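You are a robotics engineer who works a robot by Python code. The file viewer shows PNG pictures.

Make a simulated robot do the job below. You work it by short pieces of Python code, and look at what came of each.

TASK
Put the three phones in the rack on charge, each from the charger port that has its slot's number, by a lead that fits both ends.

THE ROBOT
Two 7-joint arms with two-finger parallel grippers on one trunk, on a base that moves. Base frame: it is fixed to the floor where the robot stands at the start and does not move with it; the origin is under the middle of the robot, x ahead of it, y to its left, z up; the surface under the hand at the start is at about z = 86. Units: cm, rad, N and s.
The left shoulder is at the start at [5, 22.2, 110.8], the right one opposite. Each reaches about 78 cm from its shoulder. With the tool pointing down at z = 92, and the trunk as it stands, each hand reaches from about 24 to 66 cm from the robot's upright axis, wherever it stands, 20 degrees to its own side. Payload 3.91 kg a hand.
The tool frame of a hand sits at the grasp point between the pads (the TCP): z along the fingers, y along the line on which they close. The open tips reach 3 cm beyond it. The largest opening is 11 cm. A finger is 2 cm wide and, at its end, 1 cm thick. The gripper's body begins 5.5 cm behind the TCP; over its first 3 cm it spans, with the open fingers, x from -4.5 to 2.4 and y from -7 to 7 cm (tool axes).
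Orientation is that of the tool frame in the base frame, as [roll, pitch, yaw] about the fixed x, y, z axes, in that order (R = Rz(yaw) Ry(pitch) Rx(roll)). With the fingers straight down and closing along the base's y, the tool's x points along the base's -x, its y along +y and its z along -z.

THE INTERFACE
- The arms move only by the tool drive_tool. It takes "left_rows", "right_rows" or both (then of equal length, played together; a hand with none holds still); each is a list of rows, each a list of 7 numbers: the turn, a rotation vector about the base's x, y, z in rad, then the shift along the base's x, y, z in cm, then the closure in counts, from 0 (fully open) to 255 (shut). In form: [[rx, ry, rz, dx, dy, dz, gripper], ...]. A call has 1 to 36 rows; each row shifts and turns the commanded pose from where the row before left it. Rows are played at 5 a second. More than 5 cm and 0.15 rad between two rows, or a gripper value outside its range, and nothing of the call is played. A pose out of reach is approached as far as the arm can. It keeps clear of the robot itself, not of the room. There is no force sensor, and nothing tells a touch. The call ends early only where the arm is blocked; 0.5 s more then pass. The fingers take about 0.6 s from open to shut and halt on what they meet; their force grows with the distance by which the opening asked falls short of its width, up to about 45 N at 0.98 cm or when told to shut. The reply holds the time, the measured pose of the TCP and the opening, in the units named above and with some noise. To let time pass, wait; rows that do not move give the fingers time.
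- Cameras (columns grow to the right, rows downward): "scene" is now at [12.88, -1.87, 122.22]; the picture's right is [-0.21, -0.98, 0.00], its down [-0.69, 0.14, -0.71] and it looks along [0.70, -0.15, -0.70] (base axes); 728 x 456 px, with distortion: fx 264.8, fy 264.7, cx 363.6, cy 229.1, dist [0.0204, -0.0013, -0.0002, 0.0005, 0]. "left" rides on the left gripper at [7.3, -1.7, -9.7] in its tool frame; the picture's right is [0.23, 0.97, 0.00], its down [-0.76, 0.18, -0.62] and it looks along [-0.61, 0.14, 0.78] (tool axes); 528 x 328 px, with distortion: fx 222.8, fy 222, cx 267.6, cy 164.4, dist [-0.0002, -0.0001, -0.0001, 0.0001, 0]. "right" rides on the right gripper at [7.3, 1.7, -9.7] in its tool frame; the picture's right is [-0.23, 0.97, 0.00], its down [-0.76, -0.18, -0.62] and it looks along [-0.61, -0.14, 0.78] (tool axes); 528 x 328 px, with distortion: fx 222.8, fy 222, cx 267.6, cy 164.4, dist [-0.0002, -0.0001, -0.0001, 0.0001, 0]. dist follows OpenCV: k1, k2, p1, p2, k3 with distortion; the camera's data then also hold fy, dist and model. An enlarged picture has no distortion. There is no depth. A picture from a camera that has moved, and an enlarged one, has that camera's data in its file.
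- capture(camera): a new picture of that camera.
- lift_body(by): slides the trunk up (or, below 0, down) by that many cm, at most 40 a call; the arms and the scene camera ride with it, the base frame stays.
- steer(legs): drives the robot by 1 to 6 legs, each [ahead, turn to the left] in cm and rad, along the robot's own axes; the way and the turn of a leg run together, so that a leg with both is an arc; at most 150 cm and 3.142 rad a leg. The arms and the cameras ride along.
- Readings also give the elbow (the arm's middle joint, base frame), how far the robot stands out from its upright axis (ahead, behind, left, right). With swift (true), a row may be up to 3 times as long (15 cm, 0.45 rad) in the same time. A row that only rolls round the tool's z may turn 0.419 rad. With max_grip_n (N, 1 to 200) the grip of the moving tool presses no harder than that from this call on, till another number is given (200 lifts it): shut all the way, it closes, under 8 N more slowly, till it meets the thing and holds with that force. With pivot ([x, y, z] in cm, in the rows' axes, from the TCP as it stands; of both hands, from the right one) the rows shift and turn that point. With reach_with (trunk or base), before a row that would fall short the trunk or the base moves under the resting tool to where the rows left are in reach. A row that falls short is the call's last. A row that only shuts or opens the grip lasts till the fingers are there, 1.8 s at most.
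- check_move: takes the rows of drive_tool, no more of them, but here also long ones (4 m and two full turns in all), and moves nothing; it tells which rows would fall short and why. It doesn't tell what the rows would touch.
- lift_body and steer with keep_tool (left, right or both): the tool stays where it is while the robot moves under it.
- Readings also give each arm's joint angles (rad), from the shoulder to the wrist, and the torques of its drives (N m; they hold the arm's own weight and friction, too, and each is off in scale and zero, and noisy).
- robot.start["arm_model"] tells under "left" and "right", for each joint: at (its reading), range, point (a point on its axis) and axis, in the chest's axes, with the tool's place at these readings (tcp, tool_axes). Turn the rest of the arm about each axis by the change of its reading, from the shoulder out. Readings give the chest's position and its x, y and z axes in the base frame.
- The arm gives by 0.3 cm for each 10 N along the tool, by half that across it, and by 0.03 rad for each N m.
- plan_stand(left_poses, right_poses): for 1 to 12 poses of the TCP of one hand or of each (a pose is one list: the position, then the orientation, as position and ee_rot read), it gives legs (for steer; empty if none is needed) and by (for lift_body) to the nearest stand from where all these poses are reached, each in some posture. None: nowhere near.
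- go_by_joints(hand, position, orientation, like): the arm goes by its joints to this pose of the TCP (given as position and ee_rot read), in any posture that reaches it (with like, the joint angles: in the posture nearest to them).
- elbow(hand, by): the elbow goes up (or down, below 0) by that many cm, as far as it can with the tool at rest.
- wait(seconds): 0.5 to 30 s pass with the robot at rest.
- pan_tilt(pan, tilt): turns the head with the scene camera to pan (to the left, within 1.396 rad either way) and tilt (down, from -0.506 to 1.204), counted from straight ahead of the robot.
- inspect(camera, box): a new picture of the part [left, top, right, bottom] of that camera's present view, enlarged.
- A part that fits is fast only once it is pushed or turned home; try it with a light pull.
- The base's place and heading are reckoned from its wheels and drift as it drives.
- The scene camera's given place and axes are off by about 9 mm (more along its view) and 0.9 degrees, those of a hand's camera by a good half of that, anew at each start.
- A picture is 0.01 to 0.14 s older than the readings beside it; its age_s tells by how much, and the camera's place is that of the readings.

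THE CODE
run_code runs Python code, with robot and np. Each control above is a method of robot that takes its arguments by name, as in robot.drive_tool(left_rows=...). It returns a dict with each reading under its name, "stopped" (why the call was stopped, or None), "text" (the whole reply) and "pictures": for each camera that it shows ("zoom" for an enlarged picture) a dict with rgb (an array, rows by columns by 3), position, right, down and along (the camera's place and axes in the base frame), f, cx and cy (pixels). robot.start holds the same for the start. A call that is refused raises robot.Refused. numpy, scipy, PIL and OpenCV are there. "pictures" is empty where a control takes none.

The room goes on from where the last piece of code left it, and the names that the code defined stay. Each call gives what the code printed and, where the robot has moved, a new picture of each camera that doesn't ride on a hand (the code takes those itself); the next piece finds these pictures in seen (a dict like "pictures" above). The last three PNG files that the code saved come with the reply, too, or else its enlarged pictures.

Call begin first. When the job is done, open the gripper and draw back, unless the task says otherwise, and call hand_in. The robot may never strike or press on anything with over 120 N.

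Request:
begin()

```text
The code runs in /workdir/runs/start0.
time_s: 0.0
left_position: [29.73, 16.78, 115.61]
left_ee_rot: [3.141, 0.0, 3.141]
left_gripper_width: 11.02
left_joint angles: [2.021, 0.784, -1.196, 2.012, 2.213, -2.011, 1.442]
left_joint torques: [8.65, -0.79, 4.14, -2.79, 0.03, -0.04, 0.0]
left_elbow: [24.87, 42.09, 121.32]
right_position: [38.41, -12.31, 115.39]
right_ee_rot: [3.141, 0.0, -3.141]
right_gripper_width: 11.01
right_joint angles: [1.965, 0.555, -1.276, 1.676, -1.145, 2.011, -1.873]
right_joint torques: [10.34, -0.57, 4.57, -2.42, 0.1, 0.08, -0.04]
right_elbow: [29.16, -36.34, 121.48]
trunk travel left (down, up): [-35.0, 13.2]
robot x, y, heading: [-0.32, 0.0, -0.002]
stands out: [42.9, 29.3, 48.6, 43.0]
chest position: [-0.12, -0.05, 110.78]
chest axes: [[1.0, 0.0, 0.0], [0.0, 1.0, 0.0], [0.0, 0.0, 1.0]]
head pan, tilt: [-0.208, 0.777]
at 0 s; pictures: scene
```

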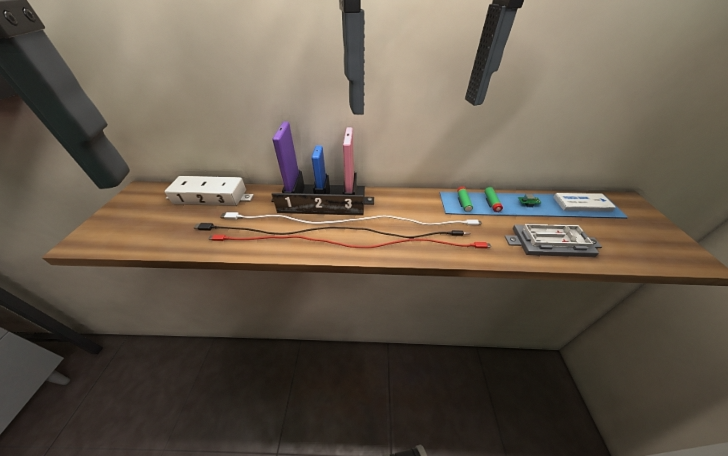

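```python
import numpy as np, json
print(robot.start.keys())
print({k:v for k,v in robot.start['pictures']['scene'].items() if k!='rgb'})
print(robot.start['arm_model'])
from PIL import Image
def save(p,name,scale=1):
    im=Image.fromarray(p['rgb'] if isinstance(p,dict) else p)
    if scale!=1: im=im.resize((int(im.width*scale),int(im.height*scale)),Image.LANCZOS)
    im.save(name)
r1=robot.inspect(camera='scene',box=[155,160,275,235]); save(r1['pictures']['zoom'],'a.png')
r2=robot.inspect(camera='scene',box=[245,110,405,220]); save(r2['pictures']['zoom'],'b.png')
r3=robot.inspect(camera='scene',box=[175,170,510,280]); save(r3['pictures']['zoom'],'c.png')
print(r3['text'])
print({k:v for k,v in r3['pictures']['zoom'].items() if k!='rgb'})
```

```text
dict_keys(['stopped', 'text', 'time_s', 'left_position', 'left_ee_rot', 'left_gripper_width', 'left_joint angles', 'left_joint torques', 'left_elbow', 'right_position', 'right_ee_rot', 'right_gripper_width', 'right_joint angles', 'right_joint torques', 'right_elbow', 'trunk travel left (down, up)', 'robot x, y, heading', 'stands out', 'chest position', 'chest axes', 'head pan, tilt', 'pictures', 'arm_model'])
{'position': array([ 12.88,  -1.87, 122.22]), 'right': array([-0.2056, -0.9786,  0.    ]), 'down': array([-0.6861,  0.1442, -0.7131]), 'along': array([ 0.6979, -0.1466, -0.701 ]), 'f': 264.8, 'cx': 363.6, 'cy': 229.1, 'fy': 264.7, 'dist': array([ 0.0204, -0.0013, -0.0002,  0.0005,  0.    ]), 'model': 'radial', 'age_s': 0.026}
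{'left': {'at': [2.02109, 0.78435, -1.19468, 2.01306, 2.21343, -2.0101, 1.44077], 'range': [[-1.15192, 2.96706], [-0.40143, 2.56563], [-2.56563, 2.56563], [0.03491, 2.51327], [-2.86234, 2.86234], [-2.00713, 2.00713], [-3.00197, 3.00197]], 'point': [[5.0, 15.78, 0.0], [5.0, 22.22, 0.0], [10.69, 28.53, 2.75], [24.83, 41.93, 10.4], [27.43, 34.37, 15.41], [29.73, 16.8, 23.74], [29.73, 16.8, 18.24]], 'axis': [[0.0, -1.0, 0.0], [-0.4352, 0.0, 0.9003], [-0.6373, -0.7063, -0.3081], [0.6383, -0.26, -0.7245], [-0.1174, 0.8974, -0.4254], [-0.9916, -0.1297, 0.0], [0.0, 0.0001, 1.0]], 'slides': [False, False, False, False, False, False, False], 'tcp': [29.73, 16.79, 4.74], 'tool_axes': [[-1.0, -0.0001, 0.0], [-0.0001, 1.0, -0.0001], [0.0, -0.0001, -1.0]]}, 'right': {'at': [1.96542, 0.55432, -1.27584, 1.67552, -1.14511, 2.00992, -1.87256], 'range': [[-1.15192, 2.96706], [-0.40143, 2.56563], [-2.56563, 2.56563], [0.03491, 2.51327], [-2.86234, 2.86234], [-2.00713, 2.00713], [-3.00197, 3.00197]], 'point': [[5.0, -15.78, 0.0], [5.0, -22.22, 0.0], [12.01, -26.92, 2.92], [29.06, -36.26, 10.65], [33.18, -29.18, 15.32], [38.45, -12.25, 23.65], [38.45, -12.25, 18.15]], 'axis': [[0.0, -1.0, 0.0], [0.3845, 0.0, -0.9231], [0.7849, -0.5264, 0.3269], [-0.5091, -0.2472, 0.8244], [0.2692, 0.8641, 0.4253], [-0.9548, 0.2972, 0.0004], [-0.0004, 0.0002, -1.0]], 'slides': [False, False, False, False, False, False, False], 'tcp': [38.44, -12.25, 4.65], 'tool_axes': [[-1.0, 0.0001, 0.0004], [0.0001, 1.0, 0.0002], [-0.0004, 0.0002, -1.0]]}}
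2.19 times; it has an f, cx and cy of its own
{'position': array([ 12.88,  -1.87, 122.22]), 'right': array([-0.2056, -0.9786,  0.    ]), 'down': array([-0.6861,  0.1442, -0.7131]), 'along': array([ 0.6979, -0.1466, -0.701 ]), 'f': 580.1, 'cx': 409.3, 'cy': 235.6, 'age_s': 0.026}
at 0 s; pictures: a.png, b.png, c.png
```

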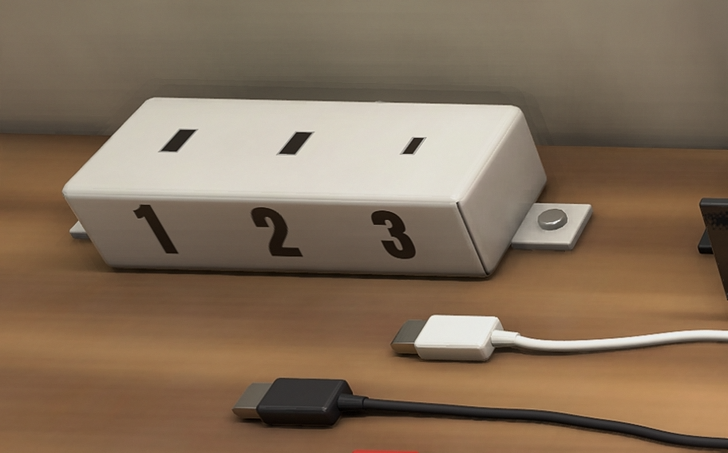

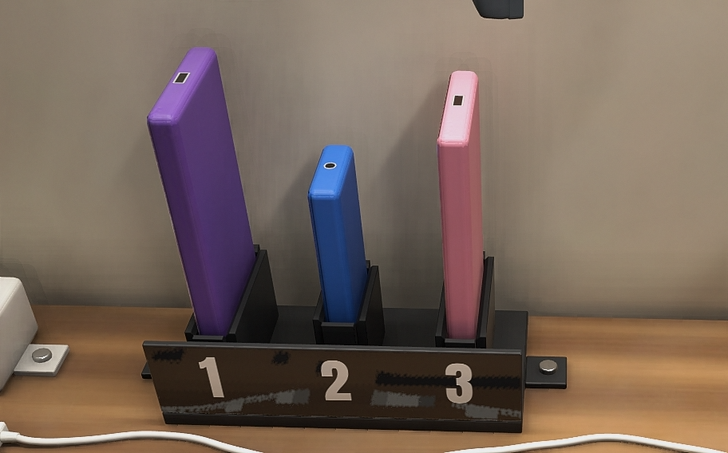

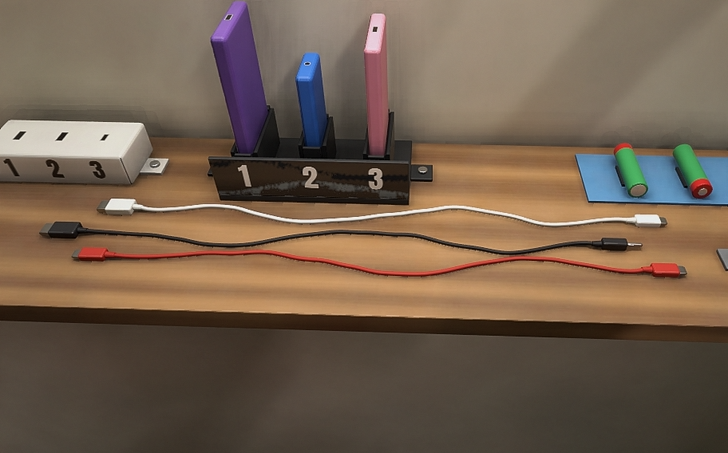

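```python
r1=robot.inspect(camera='scene',box=[185,200,265,250]); save(r1['pictures']['zoom'],'a.png')
r2=robot.inspect(camera='scene',box=[430,208,510,258]); save(r2['pictures']['zoom'],'b.png')
r3=robot.inspect(camera='scene',box=[268,112,368,175]); save(r3['pictures']['zoom'],'c.png')
```

```text
at 0 s; pictures: a.png, b.png, c.png
```

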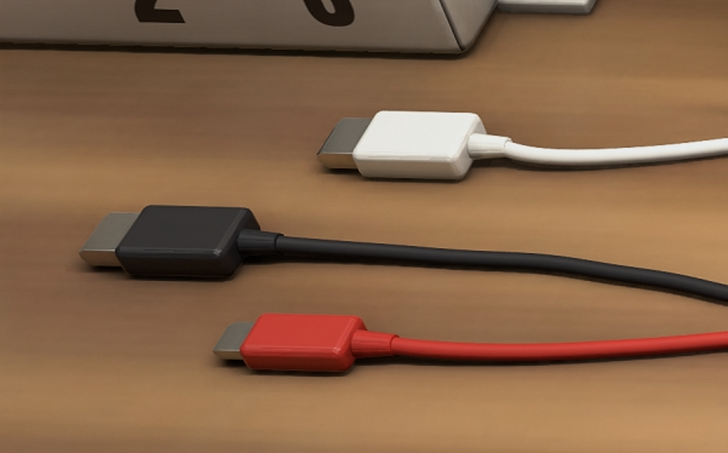

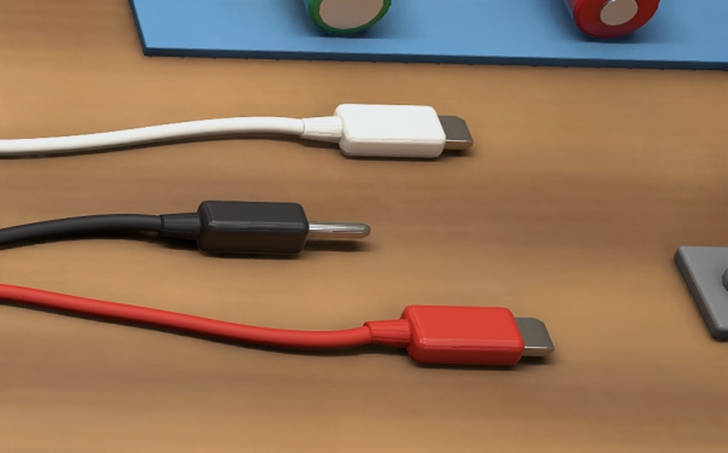

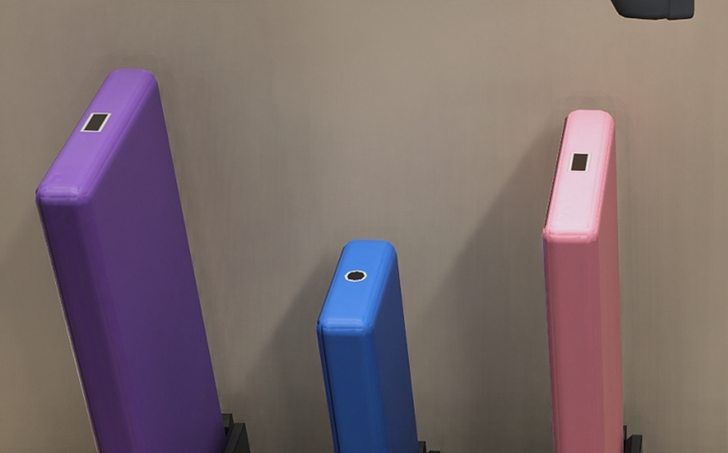

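```python
import cv2
from scipy.spatial.transform import Rotation as Rot
def ray(p,u,v):
    f=p['f']; fy=p.get('fy',f)
    if 'dist' in p and p['dist'] is not None:
        K=np.array([[f,0,p['cx']],[0,fy,p['cy']],[0,0,1.]])
        x,y=cv2.undistortPoints(np.array([[[u,v]]],float),K,np.array(p['dist'],float))[0,0]
    else:
        x=(u-p['cx'])/f; y=(v-p['cy'])/fy
    d=np.array(p['along'])+x*np.array(p['right'])+y*np.array(p['down'])
    return np.array(p['position'],float), d/np.linalg.norm(d)
def onz(p,u,v,z):
    o,d=ray(p,u,v); return o+d*(z-o[2])/d[2]
def proj(p,X):
    X=np.array(X,float)-p['position']
    z=X@p['along']; x=X@p['right']/z; y=X@p['down']/z
    if 'dist' in p and p['dist'] is not None:
        k1,k2,p1,p2,k3=p['dist']; r2=x*x+y*y; s=1+k1*r2+k2*r2*r2+k3*r2**3
        x,y=x*s+2*p1*x*y+p2*(r2+2*x*x), y*s+p1*(r2+2*y*y)+2*p2*x*y
    return np.array([p['cx']+p['f']*x,p['cy']+p.get('fy',p['f'])*y])
def tri(obs):
    A=np.zeros((3,3));b=np.zeros(3)
    for p,u,v in obs:
        o,d=ray(p,u,v);M=np.eye(3)-np.outer(d,d);A+=M;b+=M@o
    X=np.linalg.solve(A,b)
    return X,[np.round(proj(p,X)-[u,v],1).tolist() for p,u,v in obs]
np.set_printoptions(precision=3,suppress=True,linewidth=150)
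S0=robot.start['pictures']['scene']
for n,(u,v) in dict(shelfFL=(44,259),shelfFR=(727,279),shelfBL=(132,181),shelfBR=(636,191),chFL=(172,205),chFR=(236,205.5),rackFL=(277,213),rackFR=(363,214),wA=(231,216),bA=(205,227),rC=(218,238),wC=(472,222),bB=(457,233),rC2=(481,245)).items():
    print(n,onz(S0,u,v,86))
L=robot.capture(camera='left')['pictures']['left'];R=robot.capture(camera='right')['pictures']['right']
save(L,'a.png',1.5);save(R,'b.png',1.5)
print({k:v for k,v in L.items() if k!='rgb'})
print({k:v for k,v in R.items() if k!='rgb'})
```

```text
shelfFL [53.028 45.625 86.   ]
shelfFR [ 25.94  -63.681  86.   ]
shelfBL [75.932 40.571 86.   ]
shelfBR [ 48.305 -71.38   86.   ]
chFL [64.477 28.96  86.   ]
chFR [61.579 15.75  86.   ]
rackFL [57.301  7.168 86.   ]
rackFR [ 53.333 -10.241  86.   ]
wA [58.253 16.31  86.   ]
bA [55.882 20.776 86.   ]
rC [52.223 17.794 86.   ]
wC [ 46.466 -31.052  86.   ]
bB [ 44.213 -26.743  86.   ]
rC2 [ 40.452 -29.623  86.   ]
{'position': array([ 22.49,  15.23, 125.24]), 'right': array([-0.228,  0.974,  0.   ]), 'down': array([0.762, 0.178, 0.623]), 'along': array([ 0.607,  0.142, -0.782]), 'f': 222.8, 'cx': 267.6, 'cy': 164.4, 'fy': 222.0, 'dist': array([-0., -0., -0.,  0.,  0.]), 'model': 'radial', 'age_s': 0.045}
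{'position': array([ 31.12, -10.48, 125.15]), 'right': array([ 0.228,  0.974, -0.001]), 'down': array([ 0.762, -0.178,  0.623]), 'along': array([ 0.606, -0.142, -0.782]), 'f': 222.8, 'cx': 267.6, 'cy': 164.4, 'fy': 222.0, 'dist': array([-0., -0., -0.,  0.,  0.]), 'model': 'radial', 'age_s': 0.044}
at 0 s; pictures: a.png, b.png
```

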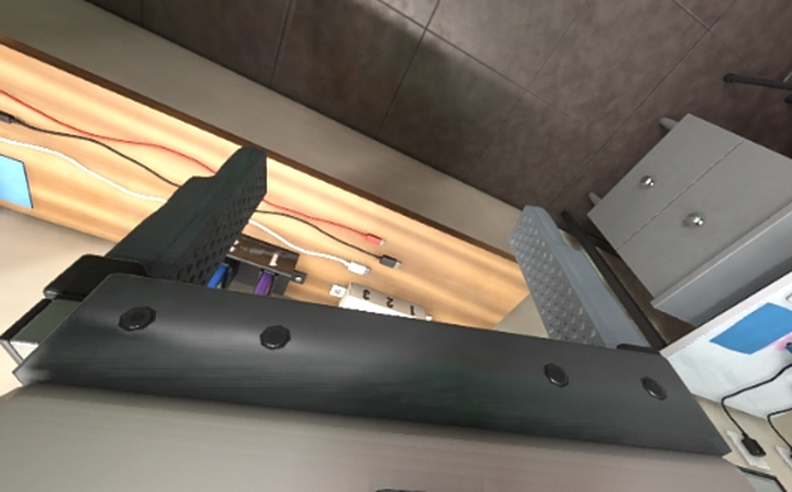

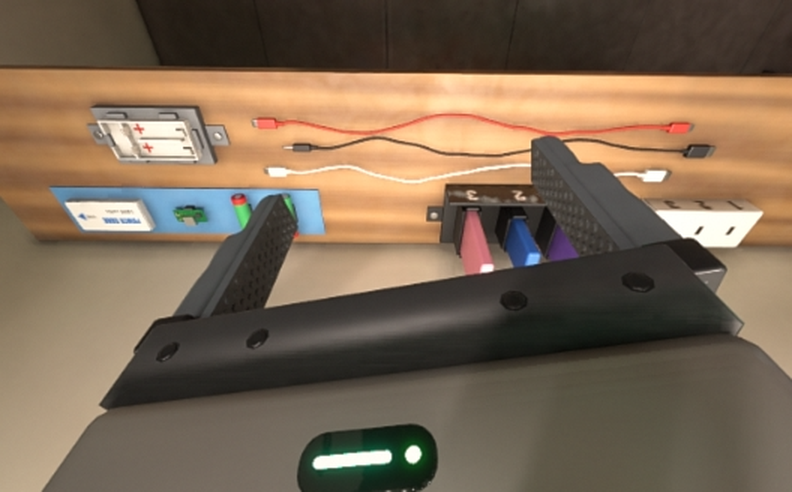

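```python
th=-0.243
U=np.array([np.cos(th),np.sin(th),0]);V=np.array([-np.sin(th),np.cos(th),0]);Z=np.array([0,0,1.])
def uvz(X): return np.array([X@U,X@V,X[2]])
for u,v in [(110,335),(330,341),(560,349)]: print('floor',uvz(onz(S0,u,v,0)))
r=robot.inspect(camera='right',box=[270,70,528,200]); RZ=r['pictures']['zoom']; save(RZ,'a.png',1.5)
r=robot.inspect(camera='left',box=[120,130,320,240]); LZ=r['pictures']['zoom']; save(LZ,'b.png',1.5)
print(RZ['rgb'].shape)
r=robot.inspect(camera='scene',box=[0,130,200,330]); save(r['pictures']['zoom'],'c.png')
```

```text
floor [ 63.223 120.334   0.   ]
floor [63.354 18.553  0.   ]
floor [ 64.034 -84.512   0.   ]
(328, 528, 3)
at 0 s; pictures: a.png, b.png, c.png
```

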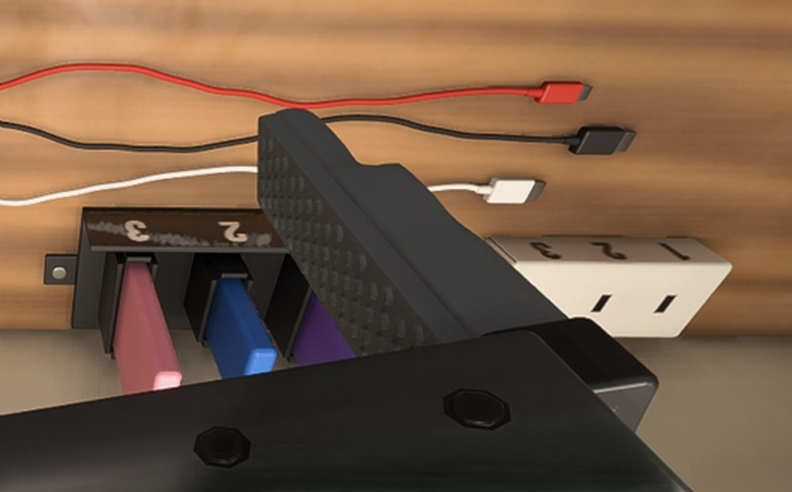

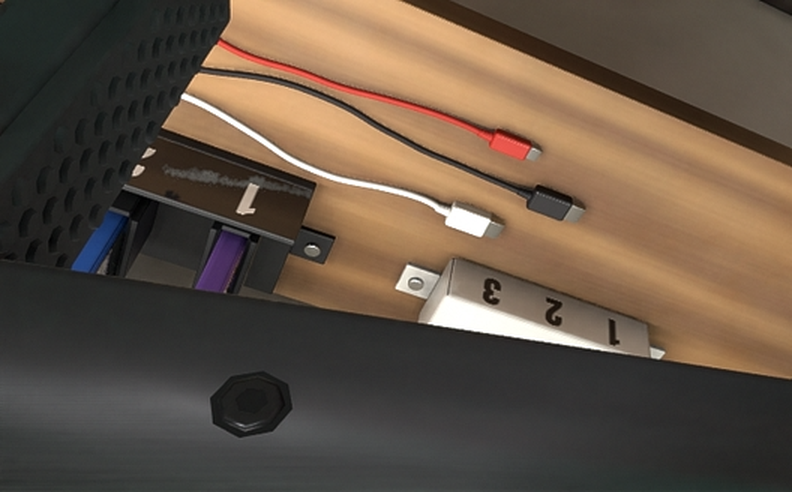

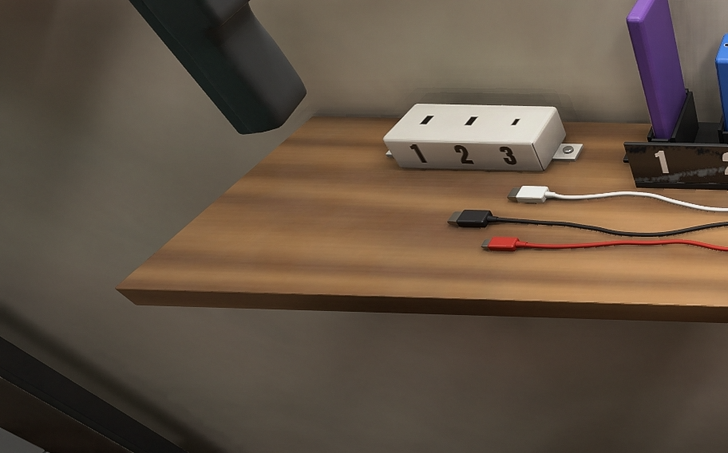

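```python
r=robot.pan_tilt(pan=1.0,tilt=0.7); print(r['text']); P1=robot.capture(camera='scene')['pictures']['scene']; save(P1,'a.png',1.3)
r=robot.pan_tilt(pan=0.1,tilt=0.0); P2=robot.capture(camera='scene')['pictures']['scene']; save(P2,'b.png',1.3)
r=robot.pan_tilt(pan=0.3,tilt=1.2)
```

```text
time_s: 1.8
left_position: [29.73, 16.78, 115.61]
left_ee_rot: [3.141, 0.0, 3.141]
left_gripper_width: 11.02
left_joint angles: [2.021, 0.784, -1.196, 2.012, 2.213, -2.011, 1.442]
left_joint torques: [8.95, -1.17, 4.06, -2.65, 0.04, -0.03, -0.02]
left_elbow: [24.87, 42.09, 121.32]
right_position: [38.41, -12.31, 115.39]
right_ee_rot: [3.141, 0.0, -3.141]
right_gripper_width: 11.01
right_joint angles: [1.965, 0.555, -1.276, 1.676, -1.145, 2.011, -1.873]
right_joint torques: [10.17, -0.65, 4.6, -2.47, 0.1, 0.06, -0.04]
right_elbow: [29.16, -36.34, 121.48]
trunk travel left (down, up): [-35.0, 13.2]
robot x, y, heading: [-0.32, 0.0, -0.002]
stands out: [42.9, 29.3, 48.6, 43.0]
chest position: [-0.12, -0.05, 110.78]
chest axes: [[1.0, 0.0, 0.0], [0.0, 1.0, 0.0], [0.0, 0.0, 1.0]]
head pan, tilt: [1.002, 0.698]
at 5 s; pictures: scene, a.png, b.png
```

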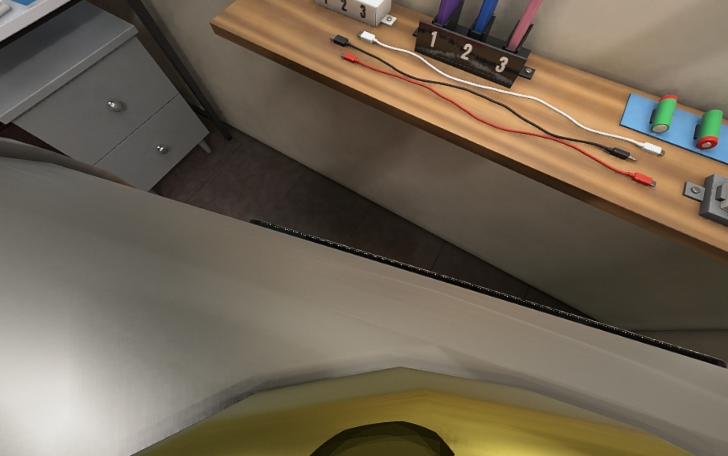

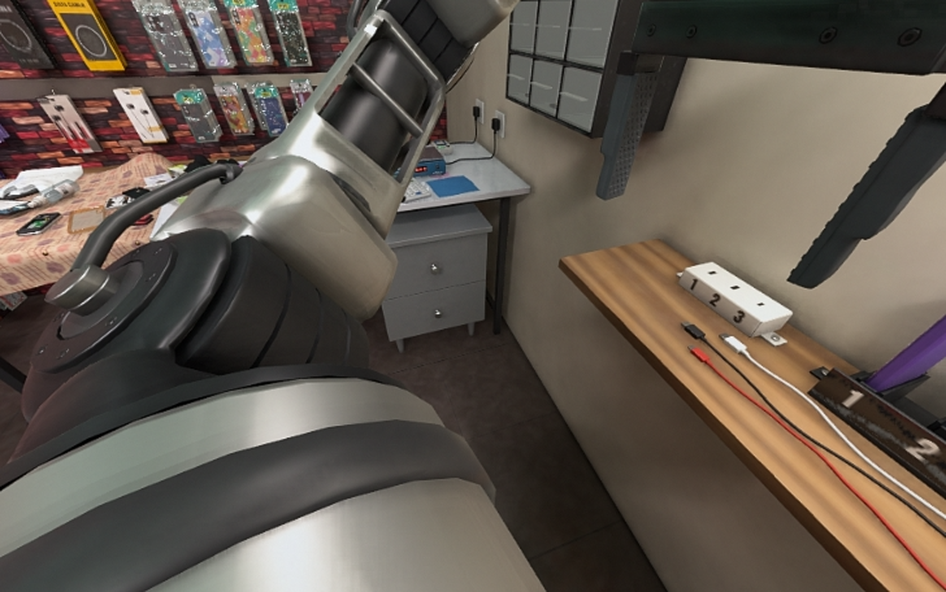

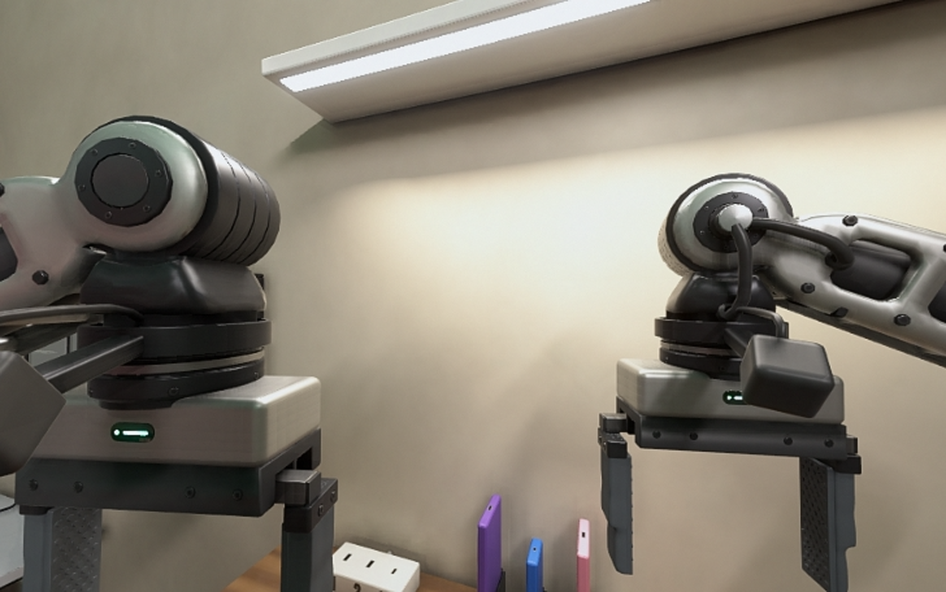

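```python
def onu(p,a,b,u):
    o,d=ray(p,a,b); return o+d*(u-o@U)/(d@U)
def W(u,v,z): return u*U+v*V+z*Z
print('lamp back',uvz(onu(P2,330/1.3,122/1.3,64)),uvz(onu(P2,900/1.3,2/1.3,64)))
for uu in (48,52,56): print('lamp front',uvz(onu(P2,263/1.3,76/1.3,uu)))
print('cabinet back',uvz(onu(P1,663/1.3,130/1.3,64)))
print('desk',uvz(onz(P1,398/1.3,352/1.3,0)),uvz(onz(P1,498/1.3,335/1.3,0)))
AM=robot.start['arm_model']
def fk_chest(hand,q,full=False):
    m=AM[hand];R=np.eye(3);t=np.zeros(3);pts=[];axs=[]
    for i in range(7):
        a=np.array(m['axis'][i],float);a/=np.linalg.norm(a);p=np.array(m['point'][i],float)
        pts.append(R@p+t);axs.append(R@a)
        Ri=Rot.from_rotvec(a*(q[i]-m['at'][i])).as_matrix()
        t=t+R@(p-Ri@p);R=R@Ri
    P=R@np.array(m['tcp'])+t; Rt=R@np.array(m['tool_axes']).T
    return (P,Rt,np.array(pts),np.array(axs)) if full else (P,Rt)
from scipy.optimize import least_squares
def ik(hand,P,Rt,chestP,chestR,q0,w=0.02):
    Pc=chestR.T@(P-chestP);Rc=chestR.T@Rt
    rg=np.array(AM[hand]['range'])
    def f(q):
        p,r=fk_chest(hand,q)
        return np.r_[(p-Pc)/10,Rot.from_matrix(r@Rc.T).as_rotvec(),w*(q-q0)]
    s=least_squares(f,np.clip(q0,rg[:,0]+.03,rg[:,1]-.03),bounds=(rg[:,0]+.02,rg[:,1]-.02))
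    e=f(s.x);return s.x,np.linalg.norm(e[:3])*10,np.linalg.norm(e[3:6])
def frame(z,x):
    z=np.array(z,float);z/=np.linalg.norm(z);x=np.array(x,float);x=x-z*(x@z);x/=np.linalg.norm(x)
    return np.c_[x,np.cross(z,x),z]
def Rins(phi):
    return frame(np.sin(phi)*U-np.cos(phi)*Z,-U)
RU=np.c_[U,V,Z]
def sols(hand,P,Rt,u0,v0,zc,n=12):
    out=[];rg=np.array(AM[hand]['range']);rs=np.random.RandomState(0)
    for k in range(n):
        q0=np.array(AM[hand]['at']) if k==0 else np.r_[np.array([1.2,.5,-1.0,1.6])+rs.randn(4)*.4,rs.uniform(-2,2),rs.choice([-1,1]),rs.uniform(-2.5,2.5)]
        q,ep,er=ik(hand,P,Rt,W(u0,v0,zc),RU,q0,0.002)
        if ep<.1 and er<.01:
            el=RU@fk_chest(hand,q,True)[2][3]+W(u0,v0,zc)
            out.append((min(np.min(q-rg[:,0]),np.min(rg[:,1]-q)),q,uvz(el)))
    out.sort(key=lambda a:-a[0]);return out
tests={'Lpick':('left',W(49,34,89),frame(-Z,V)),'Lpick2':('left',W(49,34,89),frame(-Z,-V)),
'Rpick':('right',W(49,-17,89),frame(-Z,-V)),'Rpick2':('right',W(49,-17,89),frame(-Z,V)),
'Lho':('left',W(47,28,102),frame(-V,-Z)),'Lho2':('left',W(47,28,102),frame(-V,Z)),
'Rho':('right',W(47,4,108),frame(V,-Z)),'Rho2':('right',W(47,4,108),frame(V,Z)),
'RinsHO':('right',W(45,25,106),Rins(.785)),'Rins':('right',W(57.5,41,93),Rins(.785)),
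'LinsHO':('left',W(45,6,112),Rins(.785)),'Lins':('left',W(57.5,6,104),Rins(.785))}
for k,(h,P,Rt) in tests.items():
    print(k)
    for s in sols(h,P,Rt,6,18,116,8)[:3]: print('   ',round(s[0],2),s[1],s[2])
```

```text
lamp back [ 64.     49.665 161.949] [ 64.    -25.338 161.271]
lamp front [ 48.     46.248 159.696]
lamp front [ 52.     51.11  163.128]
lamp front [ 56.     55.971 166.56 ]
cabinet back [ 64.     65.81  104.824]
desk [  8.146 122.513   0.   ] [ 56.503 117.693   0.   ]
Lpick
    0.62 [ 1.478  0.72  -1.717  1.809  1.452 -1.386 -0.466] [ 34.543  58.369 113.507]
    0.5 [ 1.322  0.726 -1.518  1.809  1.363 -1.505 -0.485] [ 33.885  58.484 110.293]
    0.48 [ 1.289  0.724 -1.475  1.809  1.344 -1.531 -0.491] [ 33.734  58.445 109.604]
Lpick2
    0.64 [ 1.508  0.717 -1.756  1.81  -1.672  1.362 -0.463] [ 34.659  58.295 114.152]
    0.45 [ 1.249  0.721 -1.425  1.81  -1.82   1.56  -0.498] [ 33.544  58.377 108.791]
    0.41 [ 1.199  0.714 -1.361  1.81  -1.85   1.598 -0.508] [ 33.301  58.233 107.75 ]
Rpick
    0.59 [ 1.299  1.168 -1.49   1.738  1.437 -1.422 -0.995] [ 24.052 -30.811 112.532]
    0.55 [ 1.216  1.163 -1.385  1.738  1.41  -1.456 -1.   ] [ 23.877 -30.762 111.628]
    0.55 [ 1.21   1.163 -1.377  1.738  1.408 -1.458 -1.001] [ 23.864 -30.757 111.555]
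Rpick2
    0.63 [ 1.41   1.168 -1.63   1.737 -1.669  1.377 -0.99 ] [ 24.302 -30.815 113.726]
    0.6 [ 1.343  1.169 -1.546  1.737 -1.69   1.404 -0.993] [ 24.149 -30.82  113.009]
    0.52 [ 1.139  1.156 -1.287  1.737  1.384 -1.488  2.135] [ 23.723 -30.68  110.761]
Lho
    0.7 [ 0.569  0.897 -0.724  1.814 -0.617  0.94   1.689] [ 22.815  62.661 100.294]
    0.7 [ 1.139  1.06  -1.494  1.815 -0.051  0.819  1.241] [ 25.847  65.219 109.331]
    0.68 [ 0.307  0.455 -0.151  1.815  1.988 -1.332 -1.105] [21.012 53.03  90.989]
Lho2
    0.7 [ 0.877  1.028 -1.156  1.815 -0.283  0.842 -1.713] [ 24.541  64.754 105.773]
    0.7 [ 0.68   0.962 -0.889  1.815 -0.482  0.89  -1.556] [ 23.482  63.748 102.565]
    0.7 [ 1.094  1.059 -1.436  1.815 -0.09   0.82  -1.869] [ 25.615  65.194 108.748]
Rho
    0.66 [ 0.658  1.036 -0.675  1.851 -0.494  0.995  1.764] [ 22.156 -29.188 104.102]
    0.66 [ 1.272  1.189 -1.474  1.851 -0.046  0.91   1.391] [ 23.425 -31.089 112.382]
    0.57 [ 0.391  0.477 -0.004  1.851  2.031 -1.44  -0.931] [ 22.925 -17.881  92.323]
Rho2
    0.66 [ 0.794  1.103 -0.868  1.851 -0.365  0.955 -1.484] [ 22.434 -30.098 106.566]
    0.66 [ 0.961  1.152 -1.087  1.851 -0.238  0.929 -1.589] [ 22.778 -30.684 108.905]
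    0.66 [ 1.201  1.185 -1.387  1.851 -0.087  0.912 -1.716] [ 23.278 -31.047 111.639]
RinsHO
    0.33 [ 2.218 -0.075 -1.906  1.962 -1.828  1.329 -1.05 ] [ 34.953  -0.109 133.286]
    0.28 [ 1.806  0.006 -1.62   1.962 -2.102  1.729 -1.215] [ 39.972  -2.412 122.838]
    0.23 [ 1.753  0.008 -1.583  1.962 -2.142  1.775 -1.244] [ 40.282  -2.458 121.376]
Rins
LinsHO
    0.26 [ 1.987 -0.139 -1.56   1.731 -1.923  1.687 -1.295] [ 37.701  34.12  127.821]
    0.26 [ 2.034 -0.139 -1.595  1.731  1.259 -1.641  1.863] [ 37.142  34.11  129.005]
    0.22 [ 2.338 -0.18  -1.817  1.731 -1.628  1.334 -1.222] [ 32.166  32.976 135.733]
Lins
    0.28 [ 1.55  -0.124 -1.5    1.386  0.754 -1.575  1.478] [ 40.286  34.565 115.53 ]
    0.27 [ 1.746 -0.131 -1.716  1.386 -2.161  1.422 -1.533] [ 39.854  34.37  120.808]
    0.26 [ 1.803 -0.141 -1.779  1.386  1.045 -1.372  1.64 ] [ 39.506  34.097 122.306]
at 5 s; pictures: none, as the robot has not moved
```

```python
print('cab front',uvz(onz(P1,592/1.3,137/1.3,104.8)),uvz(onz(P1,507/1.3,98/1.3,104.8)))
print('table',uvz(onz(P1,20/1.3,290/1.3,78)),uvz(onz(P1,130/1.3,235/1.3,78)),uvz(onz(P1,20/1.3,390/1.3,0)))
def solsb(hand,P,Rt,u0,v0,zc,hd,n=8):
    global RU
    RU0=RU; RU=Rot.from_rotvec([0,0,hd]).as_matrix()@np.c_[U,V,Z]
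    try: return sols(hand,P,Rt,u0,v0,zc,n)
    finally: RU=RU0
tests={'Lpick':('left',W(46,31,89),frame(-Z,V)),
'Lho':('left',W(47,36,100),frame(-V,-Z)),
'RinsHO':('right',W(45,34,104),Rins(.785)),'Rins':('right',W(57.5,41,93),Rins(.785))}
for st in [(4,40,116,0),(4,36,116,.25),(4,42,116,.15)]:
  print(st)
  for k,(h,P,Rt) in tests.items():
    for s in solsb(h,P,Rt,*st)[:2]: print('   ',k,round(s[0],2),s[1],s[2])
r=robot.pan_tilt(pan=1.39,tilt=0.3)
```

```text
cab front [ 48.966  66.561 104.8  ] [ 48.125 104.015 104.8  ]
table [-62.11   92.365  78.   ] [-50.349 111.951  78.   ] [-141.778  152.409    0.   ]
(4, 40, 116, 0)
    Lpick 0.35 [ 1.343 -0.053 -1.552  1.298  1.344 -1.539 -0.219] [ 37.863  58.664 109.355]
    Lpick 0.35 [ 1.294 -0.055 -1.488  1.298  1.278 -1.588 -0.232] [ 37.528  58.596 108.068]
    Lho 0.82 [ 0.687  0.509 -0.897  1.69  -0.934  0.745  1.84 ] [26.925 75.371 96.11 ]
    Lho 0.82 [ 1.125  0.653 -1.507  1.69  -0.098  0.537  1.248] [ 31.471  78.727 105.397]
    RinsHO 0.22 [ 2.003  0.436 -1.903  2.29  -2.132  1.443 -1.195] [ 34.492   6.926 127.036]
    RinsHO 0.22 [ 1.668  0.491 -1.601  2.29  -2.264  1.697 -1.379] [ 36.057   5.502 118.573]
    Rins 0.57 [ 1.271  0.228 -1.531  1.627  0.499 -1.438  1.454] [ 37.145  12.988 107.379]
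    Rins 0.53 [ 1.195  0.222 -1.442  1.627  0.437 -1.473  1.386] [ 36.502  13.158 105.432]
(4, 36, 116, 0.25)
    Lpick 0.15 [ 1.334 -0.256 -1.56   1.136  1.333 -1.539 -0.426] [ 32.338  56.39  109.386]
    Lpick 0.14 [ 1.295 -0.258 -1.509  1.136  1.274 -1.576 -0.437] [ 32.092  56.291 108.42 ]
    Lho 0.79 [ 1.203  0.392 -1.572  1.441 -0.128  0.76   1.305] [ 26.546  74.517 105.822]
    Lho 0.66 [ 0.779  0.256 -0.926  1.441 -0.946  0.989  1.796] [22.568 69.855 96.064]
    RinsHO 0.12 [ 2.01   0.542 -1.912  2.392 -2.079  1.615 -1.03 ] [ 41.218   8.397 126.661]
    RinsHO 0.12 [ 1.679  0.596 -1.608  2.392 -2.209  1.861 -1.19 ] [ 42.875   7.463 118.703]
    Rins 0.43 [ 1.772  0.297 -2.134  1.77  -2.3    1.252 -1.14 ] [ 43.787  15.914 120.73 ]
    Rins 0.43 [ 1.242  0.423 -1.497  1.77   0.481 -1.579  1.583] [ 42.595  12.175 107.128]
(4, 42, 116, 0.15)
    Lpick 0.06 [ 1.322 -0.338 -1.538  1.008  1.311 -1.543 -0.375] [ 33.672  57.068 109.319]
    Lpick 0.06 [ 1.289 -0.34  -1.491  1.008  1.254 -1.574 -0.384] [ 33.452  56.99  108.533]
    Lho 0.79 [ 1.177  0.385 -1.559  1.508 -0.122  0.589  1.288] [ 30.116  77.84  105.147]
    Lho 0.65 [ 0.758  0.253 -0.955  1.508 -1.014  0.83   1.85 ] [25.428 73.656 95.561]
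    RinsHO 0.06 [ 1.918  0.712 -1.841  2.457 -2.182  1.599 -1.22 ] [ 37.25    6.367 123.584]
    RinsHO 0.06 [ 1.646  0.74  -1.578  2.457 -2.262  1.767 -1.348] [ 38.032   5.863 117.742]
    Rins 0.5 [ 1.224  0.49  -1.481  1.83   0.474 -1.507  1.5  ] [ 39.441  12.507 106.92 ]
    Rins 0.49 [ 1.189  0.486 -1.44   1.83   0.452 -1.521  1.472] [ 39.168  12.551 106.104]
at 7 s; pictures: scene
```

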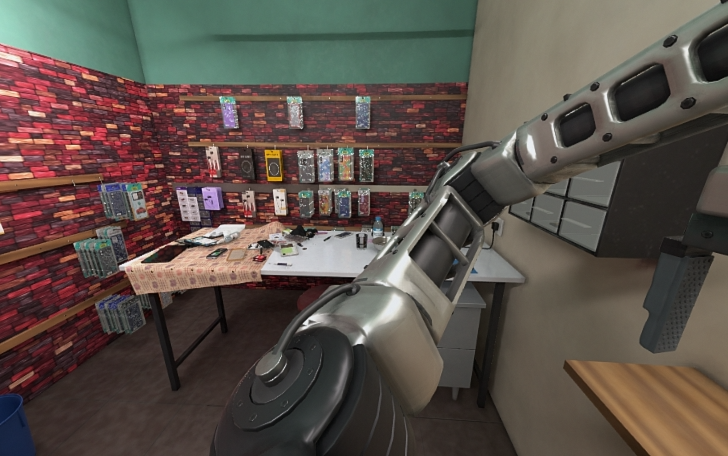

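```python
robot.pan_tilt(pan=0.0,tilt=0.7)
r=robot.steer(legs=[[0,1.33],[35,0],[0,-1.571],[3.3,0]]); print(r['text'])
x,y,h=r['robot x, y, heading']; print(uvz(np.array([x,y,0])))
```

```text
time_s: 19.0
left_position: [44.7, 42.01, 115.45]
left_ee_rot: [3.141, 0.002, 2.88]
left_gripper_width: 11.02
left_joint angles: [2.019, 0.785, -1.194, 2.014, 2.213, -2.011, 1.442]
left_joint torques: [8.91, -1.18, 3.96, -2.45, 0.03, -0.03, -0.01]
left_elbow: [46.38, 67.72, 121.1]
right_position: [45.67, 11.57, 115.46]
right_ee_rot: [3.141, 0.0, 2.881]
right_gripper_width: 11.01
right_joint angles: [1.965, 0.555, -1.274, 1.676, -1.147, 2.011, -1.873]
right_joint torques: [10.19, -0.05, 4.61, -2.51, 0.1, 0.07, -0.05]
right_elbow: [30.38, -8.92, 121.39]
trunk travel left (down, up): [-35.0, 13.2]
robot x, y, heading: [11.13, 33.76, -0.259]
stands out: [43.0, 29.3, 48.7, 43.0]
chest position: [11.64, 33.44, 110.82]
chest axes: [[0.9659, -0.2589, -0.0005], [0.2589, 0.9659, 0.0], [0.0005, -0.0001, 1.0]]
head pan, tilt: [0.002, 0.7]
[ 2.68  35.446  0.   ]
at 19 s; pictures: scene
```

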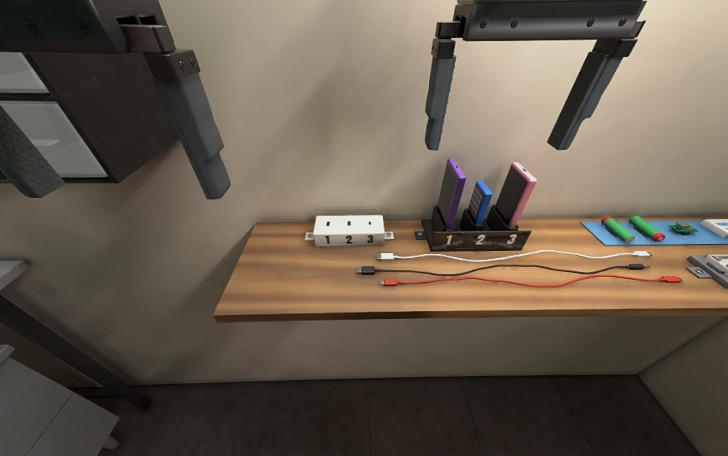

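```python
ST={'r':r}; GR={'left':0,'right':0}
def upd(r):
    if 'left_position' in r: ST['r']=r
    if r.get('stopped'): print('STOPPED:',r['stopped'])
    return r
def pose(h):
    r=ST['r']; return np.array(r[h+'_position'],float),Rot.from_euler('xyz',r[h+'_ee_rot']).as_matrix()
def gw(w): return float(np.clip(255*(1-w/11.0),0,255))
def rows_to(P0,R0,P,R,g,ds=3.0,dr=0.12,n=None):
    rv=Rot.from_matrix(R@R0.T).as_rotvec(); d=P-P0
    if n is None: n=int(max(1,np.ceil(np.linalg.norm(d)/ds),np.ceil(np.linalg.norm(rv)/dr)))
    return [[*map(float,rv/n),*map(float,d/n),float(g)] for _ in range(n)]
def boxpts(x,y,z,n=3):
    return np.array([[a,b,c] for a in np.linspace(*x,n) for b in np.linspace(*y,n) for c in np.linspace(*z,n)])
def handpts(h,w=11):
    s=-1 if h=='left' else 1
    body=np.r_[boxpts((-4.5,2.4),(-7,7),(-8.5,-5.5),5),boxpts((-4.5,3),(-6,6),(-12,-8.5)),boxpts((-4,4),(-4,4),(-23,-12)),boxpts((5.3,10.3),(s*1.7-2.4,s*1.7+2.4),(-13.2,-8.0))]
    return body
OBS={'wall':((63.6,99),(-200,200),(0,250)),'shelf':((40,64),(-60,58),(83,86)),'cab':((48,64),(65,105),(104,140)),
 'charger':((55.5,63),(29.5,44),(86,90)),'ph1':((54.5,63),(16,18.5),(86,102)),'ph2':((55.5,62),(10.5,13),(86,97)),'ph3':((54.5,63),(5,7.5),(86,101))}
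def clear(h,P,R):
    X=handpts(h)@R.T+P; X=np.c_[X@U,X@V,X[:,2]]; out={}
    for k,b in OBS.items():
        b=np.array(b);d=np.maximum(b[:,0]-X,X-b[:,1]); dd=np.where(d.max(1)>0,np.linalg.norm(np.maximum(d,0),axis=1),d.max(1)); out[k]=dd.min()
    k=min(out,key=out.get);return round(out[k],1),k
def path_clear(h,P0,R0,rows):
    P,R=P0.copy(),R0.copy();m=(99,'')
    for q in rows:
        R=Rot.from_rotvec(q[:3]).as_matrix()@R;P=P+np.array(q[3:6]);m=min(m,clear(h,P,R))
    return m
def go(h,P=None,R=None,g=None,ds=3.0,dr=0.12,minc=0.8,check=True,**kw):
    P0,R0=pose(h); P=P0 if P is None else np.array(P,float); R=R0 if R is None else R
    if g is not None: GR[h]=g
    rows=rows_to(P0,R0,P,R,GR[h],ds,dr)
    c=path_clear(h,P0,R0,rows)
    if c[0]<minc: raise Exception(f'clearance {c}')
    for i in range(0,len(rows),36):
        r=upd(robot.drive_tool(**{h+'_rows':rows[i:i+36]},**kw))
        if r['stopped']: break
    P1,R1=pose(h); e=np.linalg.norm(P1-P); er=Rot.from_matrix(R1@R.T).magnitude()
    if e>.25 or er>.02: print(h,'off by',round(e,2),round(er,3),r['text'][:300] if e>1 else '')
    return r
def chk(h,*poses):
    P0,R0=pose(h);rows=[]
    for P,R in poses:
        rr=rows_to(P0,R0,P,R,GR[h]);print('clear',path_clear(h,P0,R0,rr),end=' ');rows+=rows_to(P0,R0,P,R,GR[h],n=1);P0,R0=P,R
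    t=robot.check_move(**{h+'_rows':rows})['text'];print(t);return t
def show():
    for h in('left','right'):
        P,R=pose(h);r=ST['r'];print(h,uvz(P),'z',uvz(R[:,2]),'x',uvz(R[:,0]),'w',r[h+'_gripper_width'],'q',np.array(r[h+'_joint angles']),'el',uvz(np.array(r[h+'_elbow'])))
    print('chest',ST['r']['chest position'],'t',ST['r']['time_s'])
def Ryaw(a): return Rot.from_rotvec([0,0,a]).as_matrix()
upd(robot.lift_body(by=4))
chk('right',(W(46,22,106),Ryaw(.3)@Rins(.2)))
chk('left',(W(44,46,104),Ryaw(-.5)@Rins(.2)))
show()
```

```text
clear (np.float64(10.8), 'ph1') every row is in reach
clear (np.float64(10.9), 'cab') every row is in reach
left [ 33.283  51.512 119.5  ] z [ 0.002  0.001 -1.   ] x [-1.     0.019 -0.002] w 11.02 q [ 2.025  0.782 -1.192  2.009  2.217 -2.014  1.442] el [ 28.795  76.805 124.98 ]
right [ 41.496  22.289 119.46 ] z [-0.002  0.001 -1.   ] x [-1.     0.018  0.002] w 11.01 q [ 1.97   0.553 -1.278  1.669 -1.143  2.012 -1.876] el [ 31.578  -1.537 125.32 ]
chest [11.66, 33.37, 114.52] t 20.0
at 20 s; pictures: scene
```

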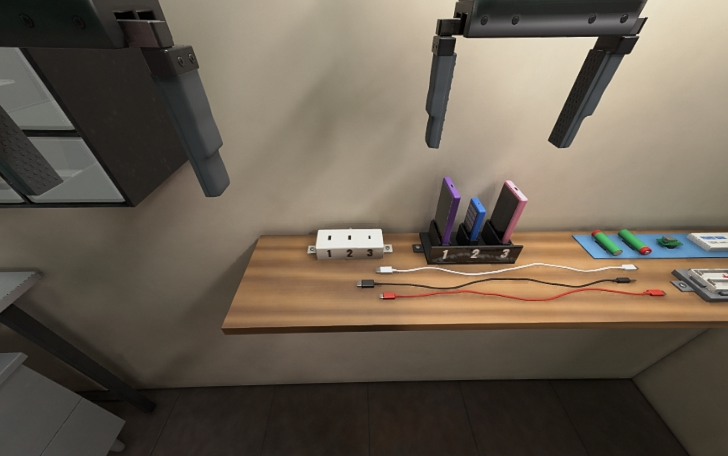

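```python
def chest():
    r=ST['r'];return np.array(r['chest position']),np.array(r['chest axes']).T
def fk(h,q):
    c,Rc=chest();P,R,pts,ax=fk_chest(h,q,True);return Rc@P+c,Rc@R,pts@Rc.T+c
def qnow(h): return np.array(ST['r'][h+'_joint angles'])
print(fk('left',qnow('left'))[0],pose('left')[0],fk('right',qnow('right'))[0],pose('right')[0])
def ikb(h,P,R,q0,w=.003):
    c,Rc=chest();return ik(h,P,R,c,Rc,np.array(q0,float),w)
def simj(h,q0,q1,n=8):
    for s in np.linspace(0,1,n):
        P,R,pts=fk(h,q0+(q1-q0)*s);print('  ',uvz(P),uvz(R[:,2]),clear(h,P,R))
qL,e1,e2=ikb('left',W(36,45,112),frame(-V-.5*Z,Z),[1.2,1,-1.4,1.8,-.5,.9,-1.5]);print(qL,e1,e2);simj('left',qnow('left'),qL)
qR,e1,e2=ikb('right',W(44,14,108),Ryaw(.3)@Rins(.7),[1.3,.5,-1.4,1.8,.7,-1.5,1.5]);print(qR,e1,e2);simj('right',qnow('right'),qR)
```

```text
[ 44.678  41.898 119.461] [ 44.7   41.99 119.5 ] [ 45.66   11.543 119.32 ] [ 45.64  11.65 119.46]
[ 1.559  1.281 -1.319  2.271 -0.74   0.839 -0.759] 4.7176156195293546e-05 1.8315369669584887e-05
   [ 33.284  51.418 119.461] [ 0.001  0.    -1.   ] (np.float64(12.1), 'cab')
   [ 42.207  47.635 119.458] [ 0.4   -0.288 -0.87 ] (np.float64(9.5), 'cab')
   [ 49.552  46.313 123.609] [ 0.732 -0.444 -0.516] (np.float64(8.6), 'cab')
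   [ 52.153  45.902 129.287] [ 0.832 -0.549 -0.079] (np.float64(7.2), 'cab')
   [ 49.645  44.697 132.708] [ 0.68  -0.693  0.24 ] (np.float64(5.2), 'cab')
   [ 44.243  42.669 130.833] [ 0.392 -0.876  0.28 ] (np.float64(5.9), 'cab')
   [ 39.028  41.862 123.104] [ 0.131 -0.991  0.008] (np.float64(6.5), 'cab')
   [ 36.  45. 112.] [-0.    -0.894 -0.447] (np.float64(8.0), 'cab')
[ 1.46   1.191 -1.101  2.367  1.28  -1.39   0.852] 6.341848339947927e-05 1.4623448520379676e-05
   [ 41.542  22.191 119.32 ] [-0.001 -0.    -1.   ] (np.float64(17.4), 'wall')
   [ 37.192  29.904 120.249] [-0.212  0.528 -0.822] (np.float64(16.4), 'wall')
   [ 34.49   34.37  126.538] [-0.317  0.876 -0.363] (np.float64(16.7), 'wall')
   [ 36.732  34.408 133.523] [-0.144  0.981  0.131] (np.float64(18.0), 'wall')
   [ 43.213  30.949 135.709] [0.27  0.89  0.369] (np.float64(12.0), 'wall')
   [ 49.538  25.756 130.346] [0.691 0.694 0.203] (np.float64(12.3), 'wall')
   [ 50.568  20.047 119.299] [ 0.847  0.458 -0.27 ] (np.float64(13.9), 'wall')
   [ 44.     14.    107.999] [ 0.615  0.19  -0.765] (np.float64(16.2), 'ph3')
at 20 s; pictures: none, as the robot has not moved
```

```python
def gj(h,P,R,q):
    r=upd(robot.go_by_joints(hand=h,position=list(map(float,P)),orientation=list(map(float,Rot.from_matrix(R).as_euler('xyz'))),like=list(map(float,q))));return r
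gj('right',W(44,14,108),Ryaw(.3)@Rins(.7),qR)
go('left',W(31,44,112))
qL,e1,e2=ikb('left',W(36,40,108),frame(-V-.7*Z,Z),[1.4,1,-1.4,1.8,-.5,.9,-1.2]);print(qL,e1,e2);simj('left',qnow('left'),qL)
show()
```

```text
[ 1.693  1.07  -1.543  2.293 -1.039  0.738 -0.492] 6.584951746456755e-05 2.513361580654181e-05
   [ 30.871  43.954 111.953] [-0.002  0.003 -1.   ] (np.float64(18.9), 'cab')
   [ 39.202  39.034 113.049] [ 0.365 -0.343 -0.865] (np.float64(18.4), 'cab')
   [ 45.138  36.007 118.022] [ 0.617 -0.591 -0.52 ] (np.float64(15.3), 'wall')
   [ 46.451  34.468 123.719] [ 0.636 -0.761 -0.131] (np.float64(14.9), 'wall')
   [ 43.506  33.69  126.54 ] [ 0.442 -0.89   0.111] (np.float64(12.9), 'cab')
   [ 38.878  33.631 124.259] [ 0.171 -0.981  0.087] (np.float64(11.5), 'cab')
   [ 35.742  35.278 117.173] [-0.01  -0.982 -0.189] (np.float64(9.8), 'cab')
   [ 36.     40.    107.999] [-0.    -0.819 -0.573] (np.float64(8.9), 'cab')
left [ 31.071  44.019 112.01 ] z [ 0.002  0.003 -1.   ] x [-1.     0.019 -0.002] w 11.02 q [ 2.033  0.613 -1.407  2.18   2.133 -1.693  1.634] el [ 31.564  72.33  126.43 ]
right [ 44.06   14.024 107.99 ] z [ 0.614  0.19  -0.766] x [-0.732 -0.225 -0.643] w 11.01 q [ 1.379  1.18  -1.025  2.368  1.262 -1.414  0.845] el [ 20.352 -14.19  113.33 ]
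chest [11.54, 33.41, 114.83] t 26.2
at 26 s; pictures: scene
```

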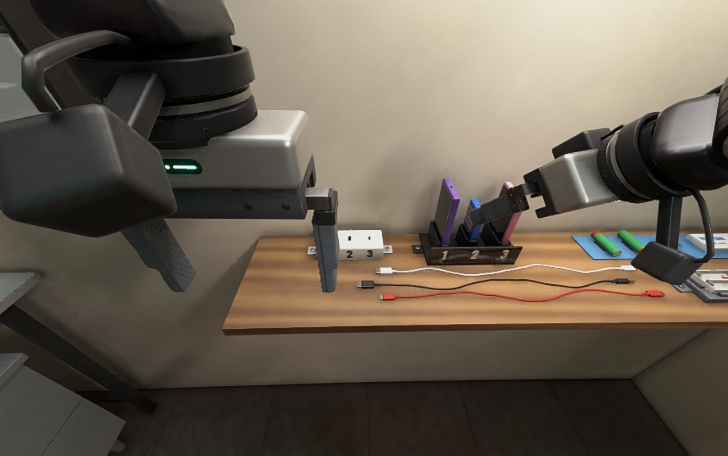

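```python
gj('left',W(36,40,108),frame(-V-.7*Z,Z),qL); show()
def cap(c):
    r=robot.capture(camera=c); p=r['pictures'][c]
    if 'left_position' in r: upd(r)
    return p
r=robot.capture(camera='left');print(r.keys(),r['text'])
L=cap('left');R=cap('right');save(L,'a.png',1.5);save(R,'b.png',1.5)
```

```text
left [ 36.106  40.168 107.99 ] z [-0.001 -0.819 -0.574] x [-0.005 -0.574  0.819] w 11.02 q [ 1.641  1.068 -1.491  2.295 -1.07   0.756 -0.475] el [ 25.032  82.013 116.49 ]
right [ 44.063  14.014 108.02 ] z [ 0.615  0.188 -0.765] x [-0.732 -0.223 -0.643] w 11.01 q [ 1.354  1.175 -1.     2.368  1.255 -1.421  0.841] el [ 20.396 -14.282 113.24 ]
chest [11.65, 33.54, 114.89] t 30.7
dict_keys(['stopped', 'text', 'taken', 'pictures']) taken
at 31 s; pictures: scene, a.png, b.png
```

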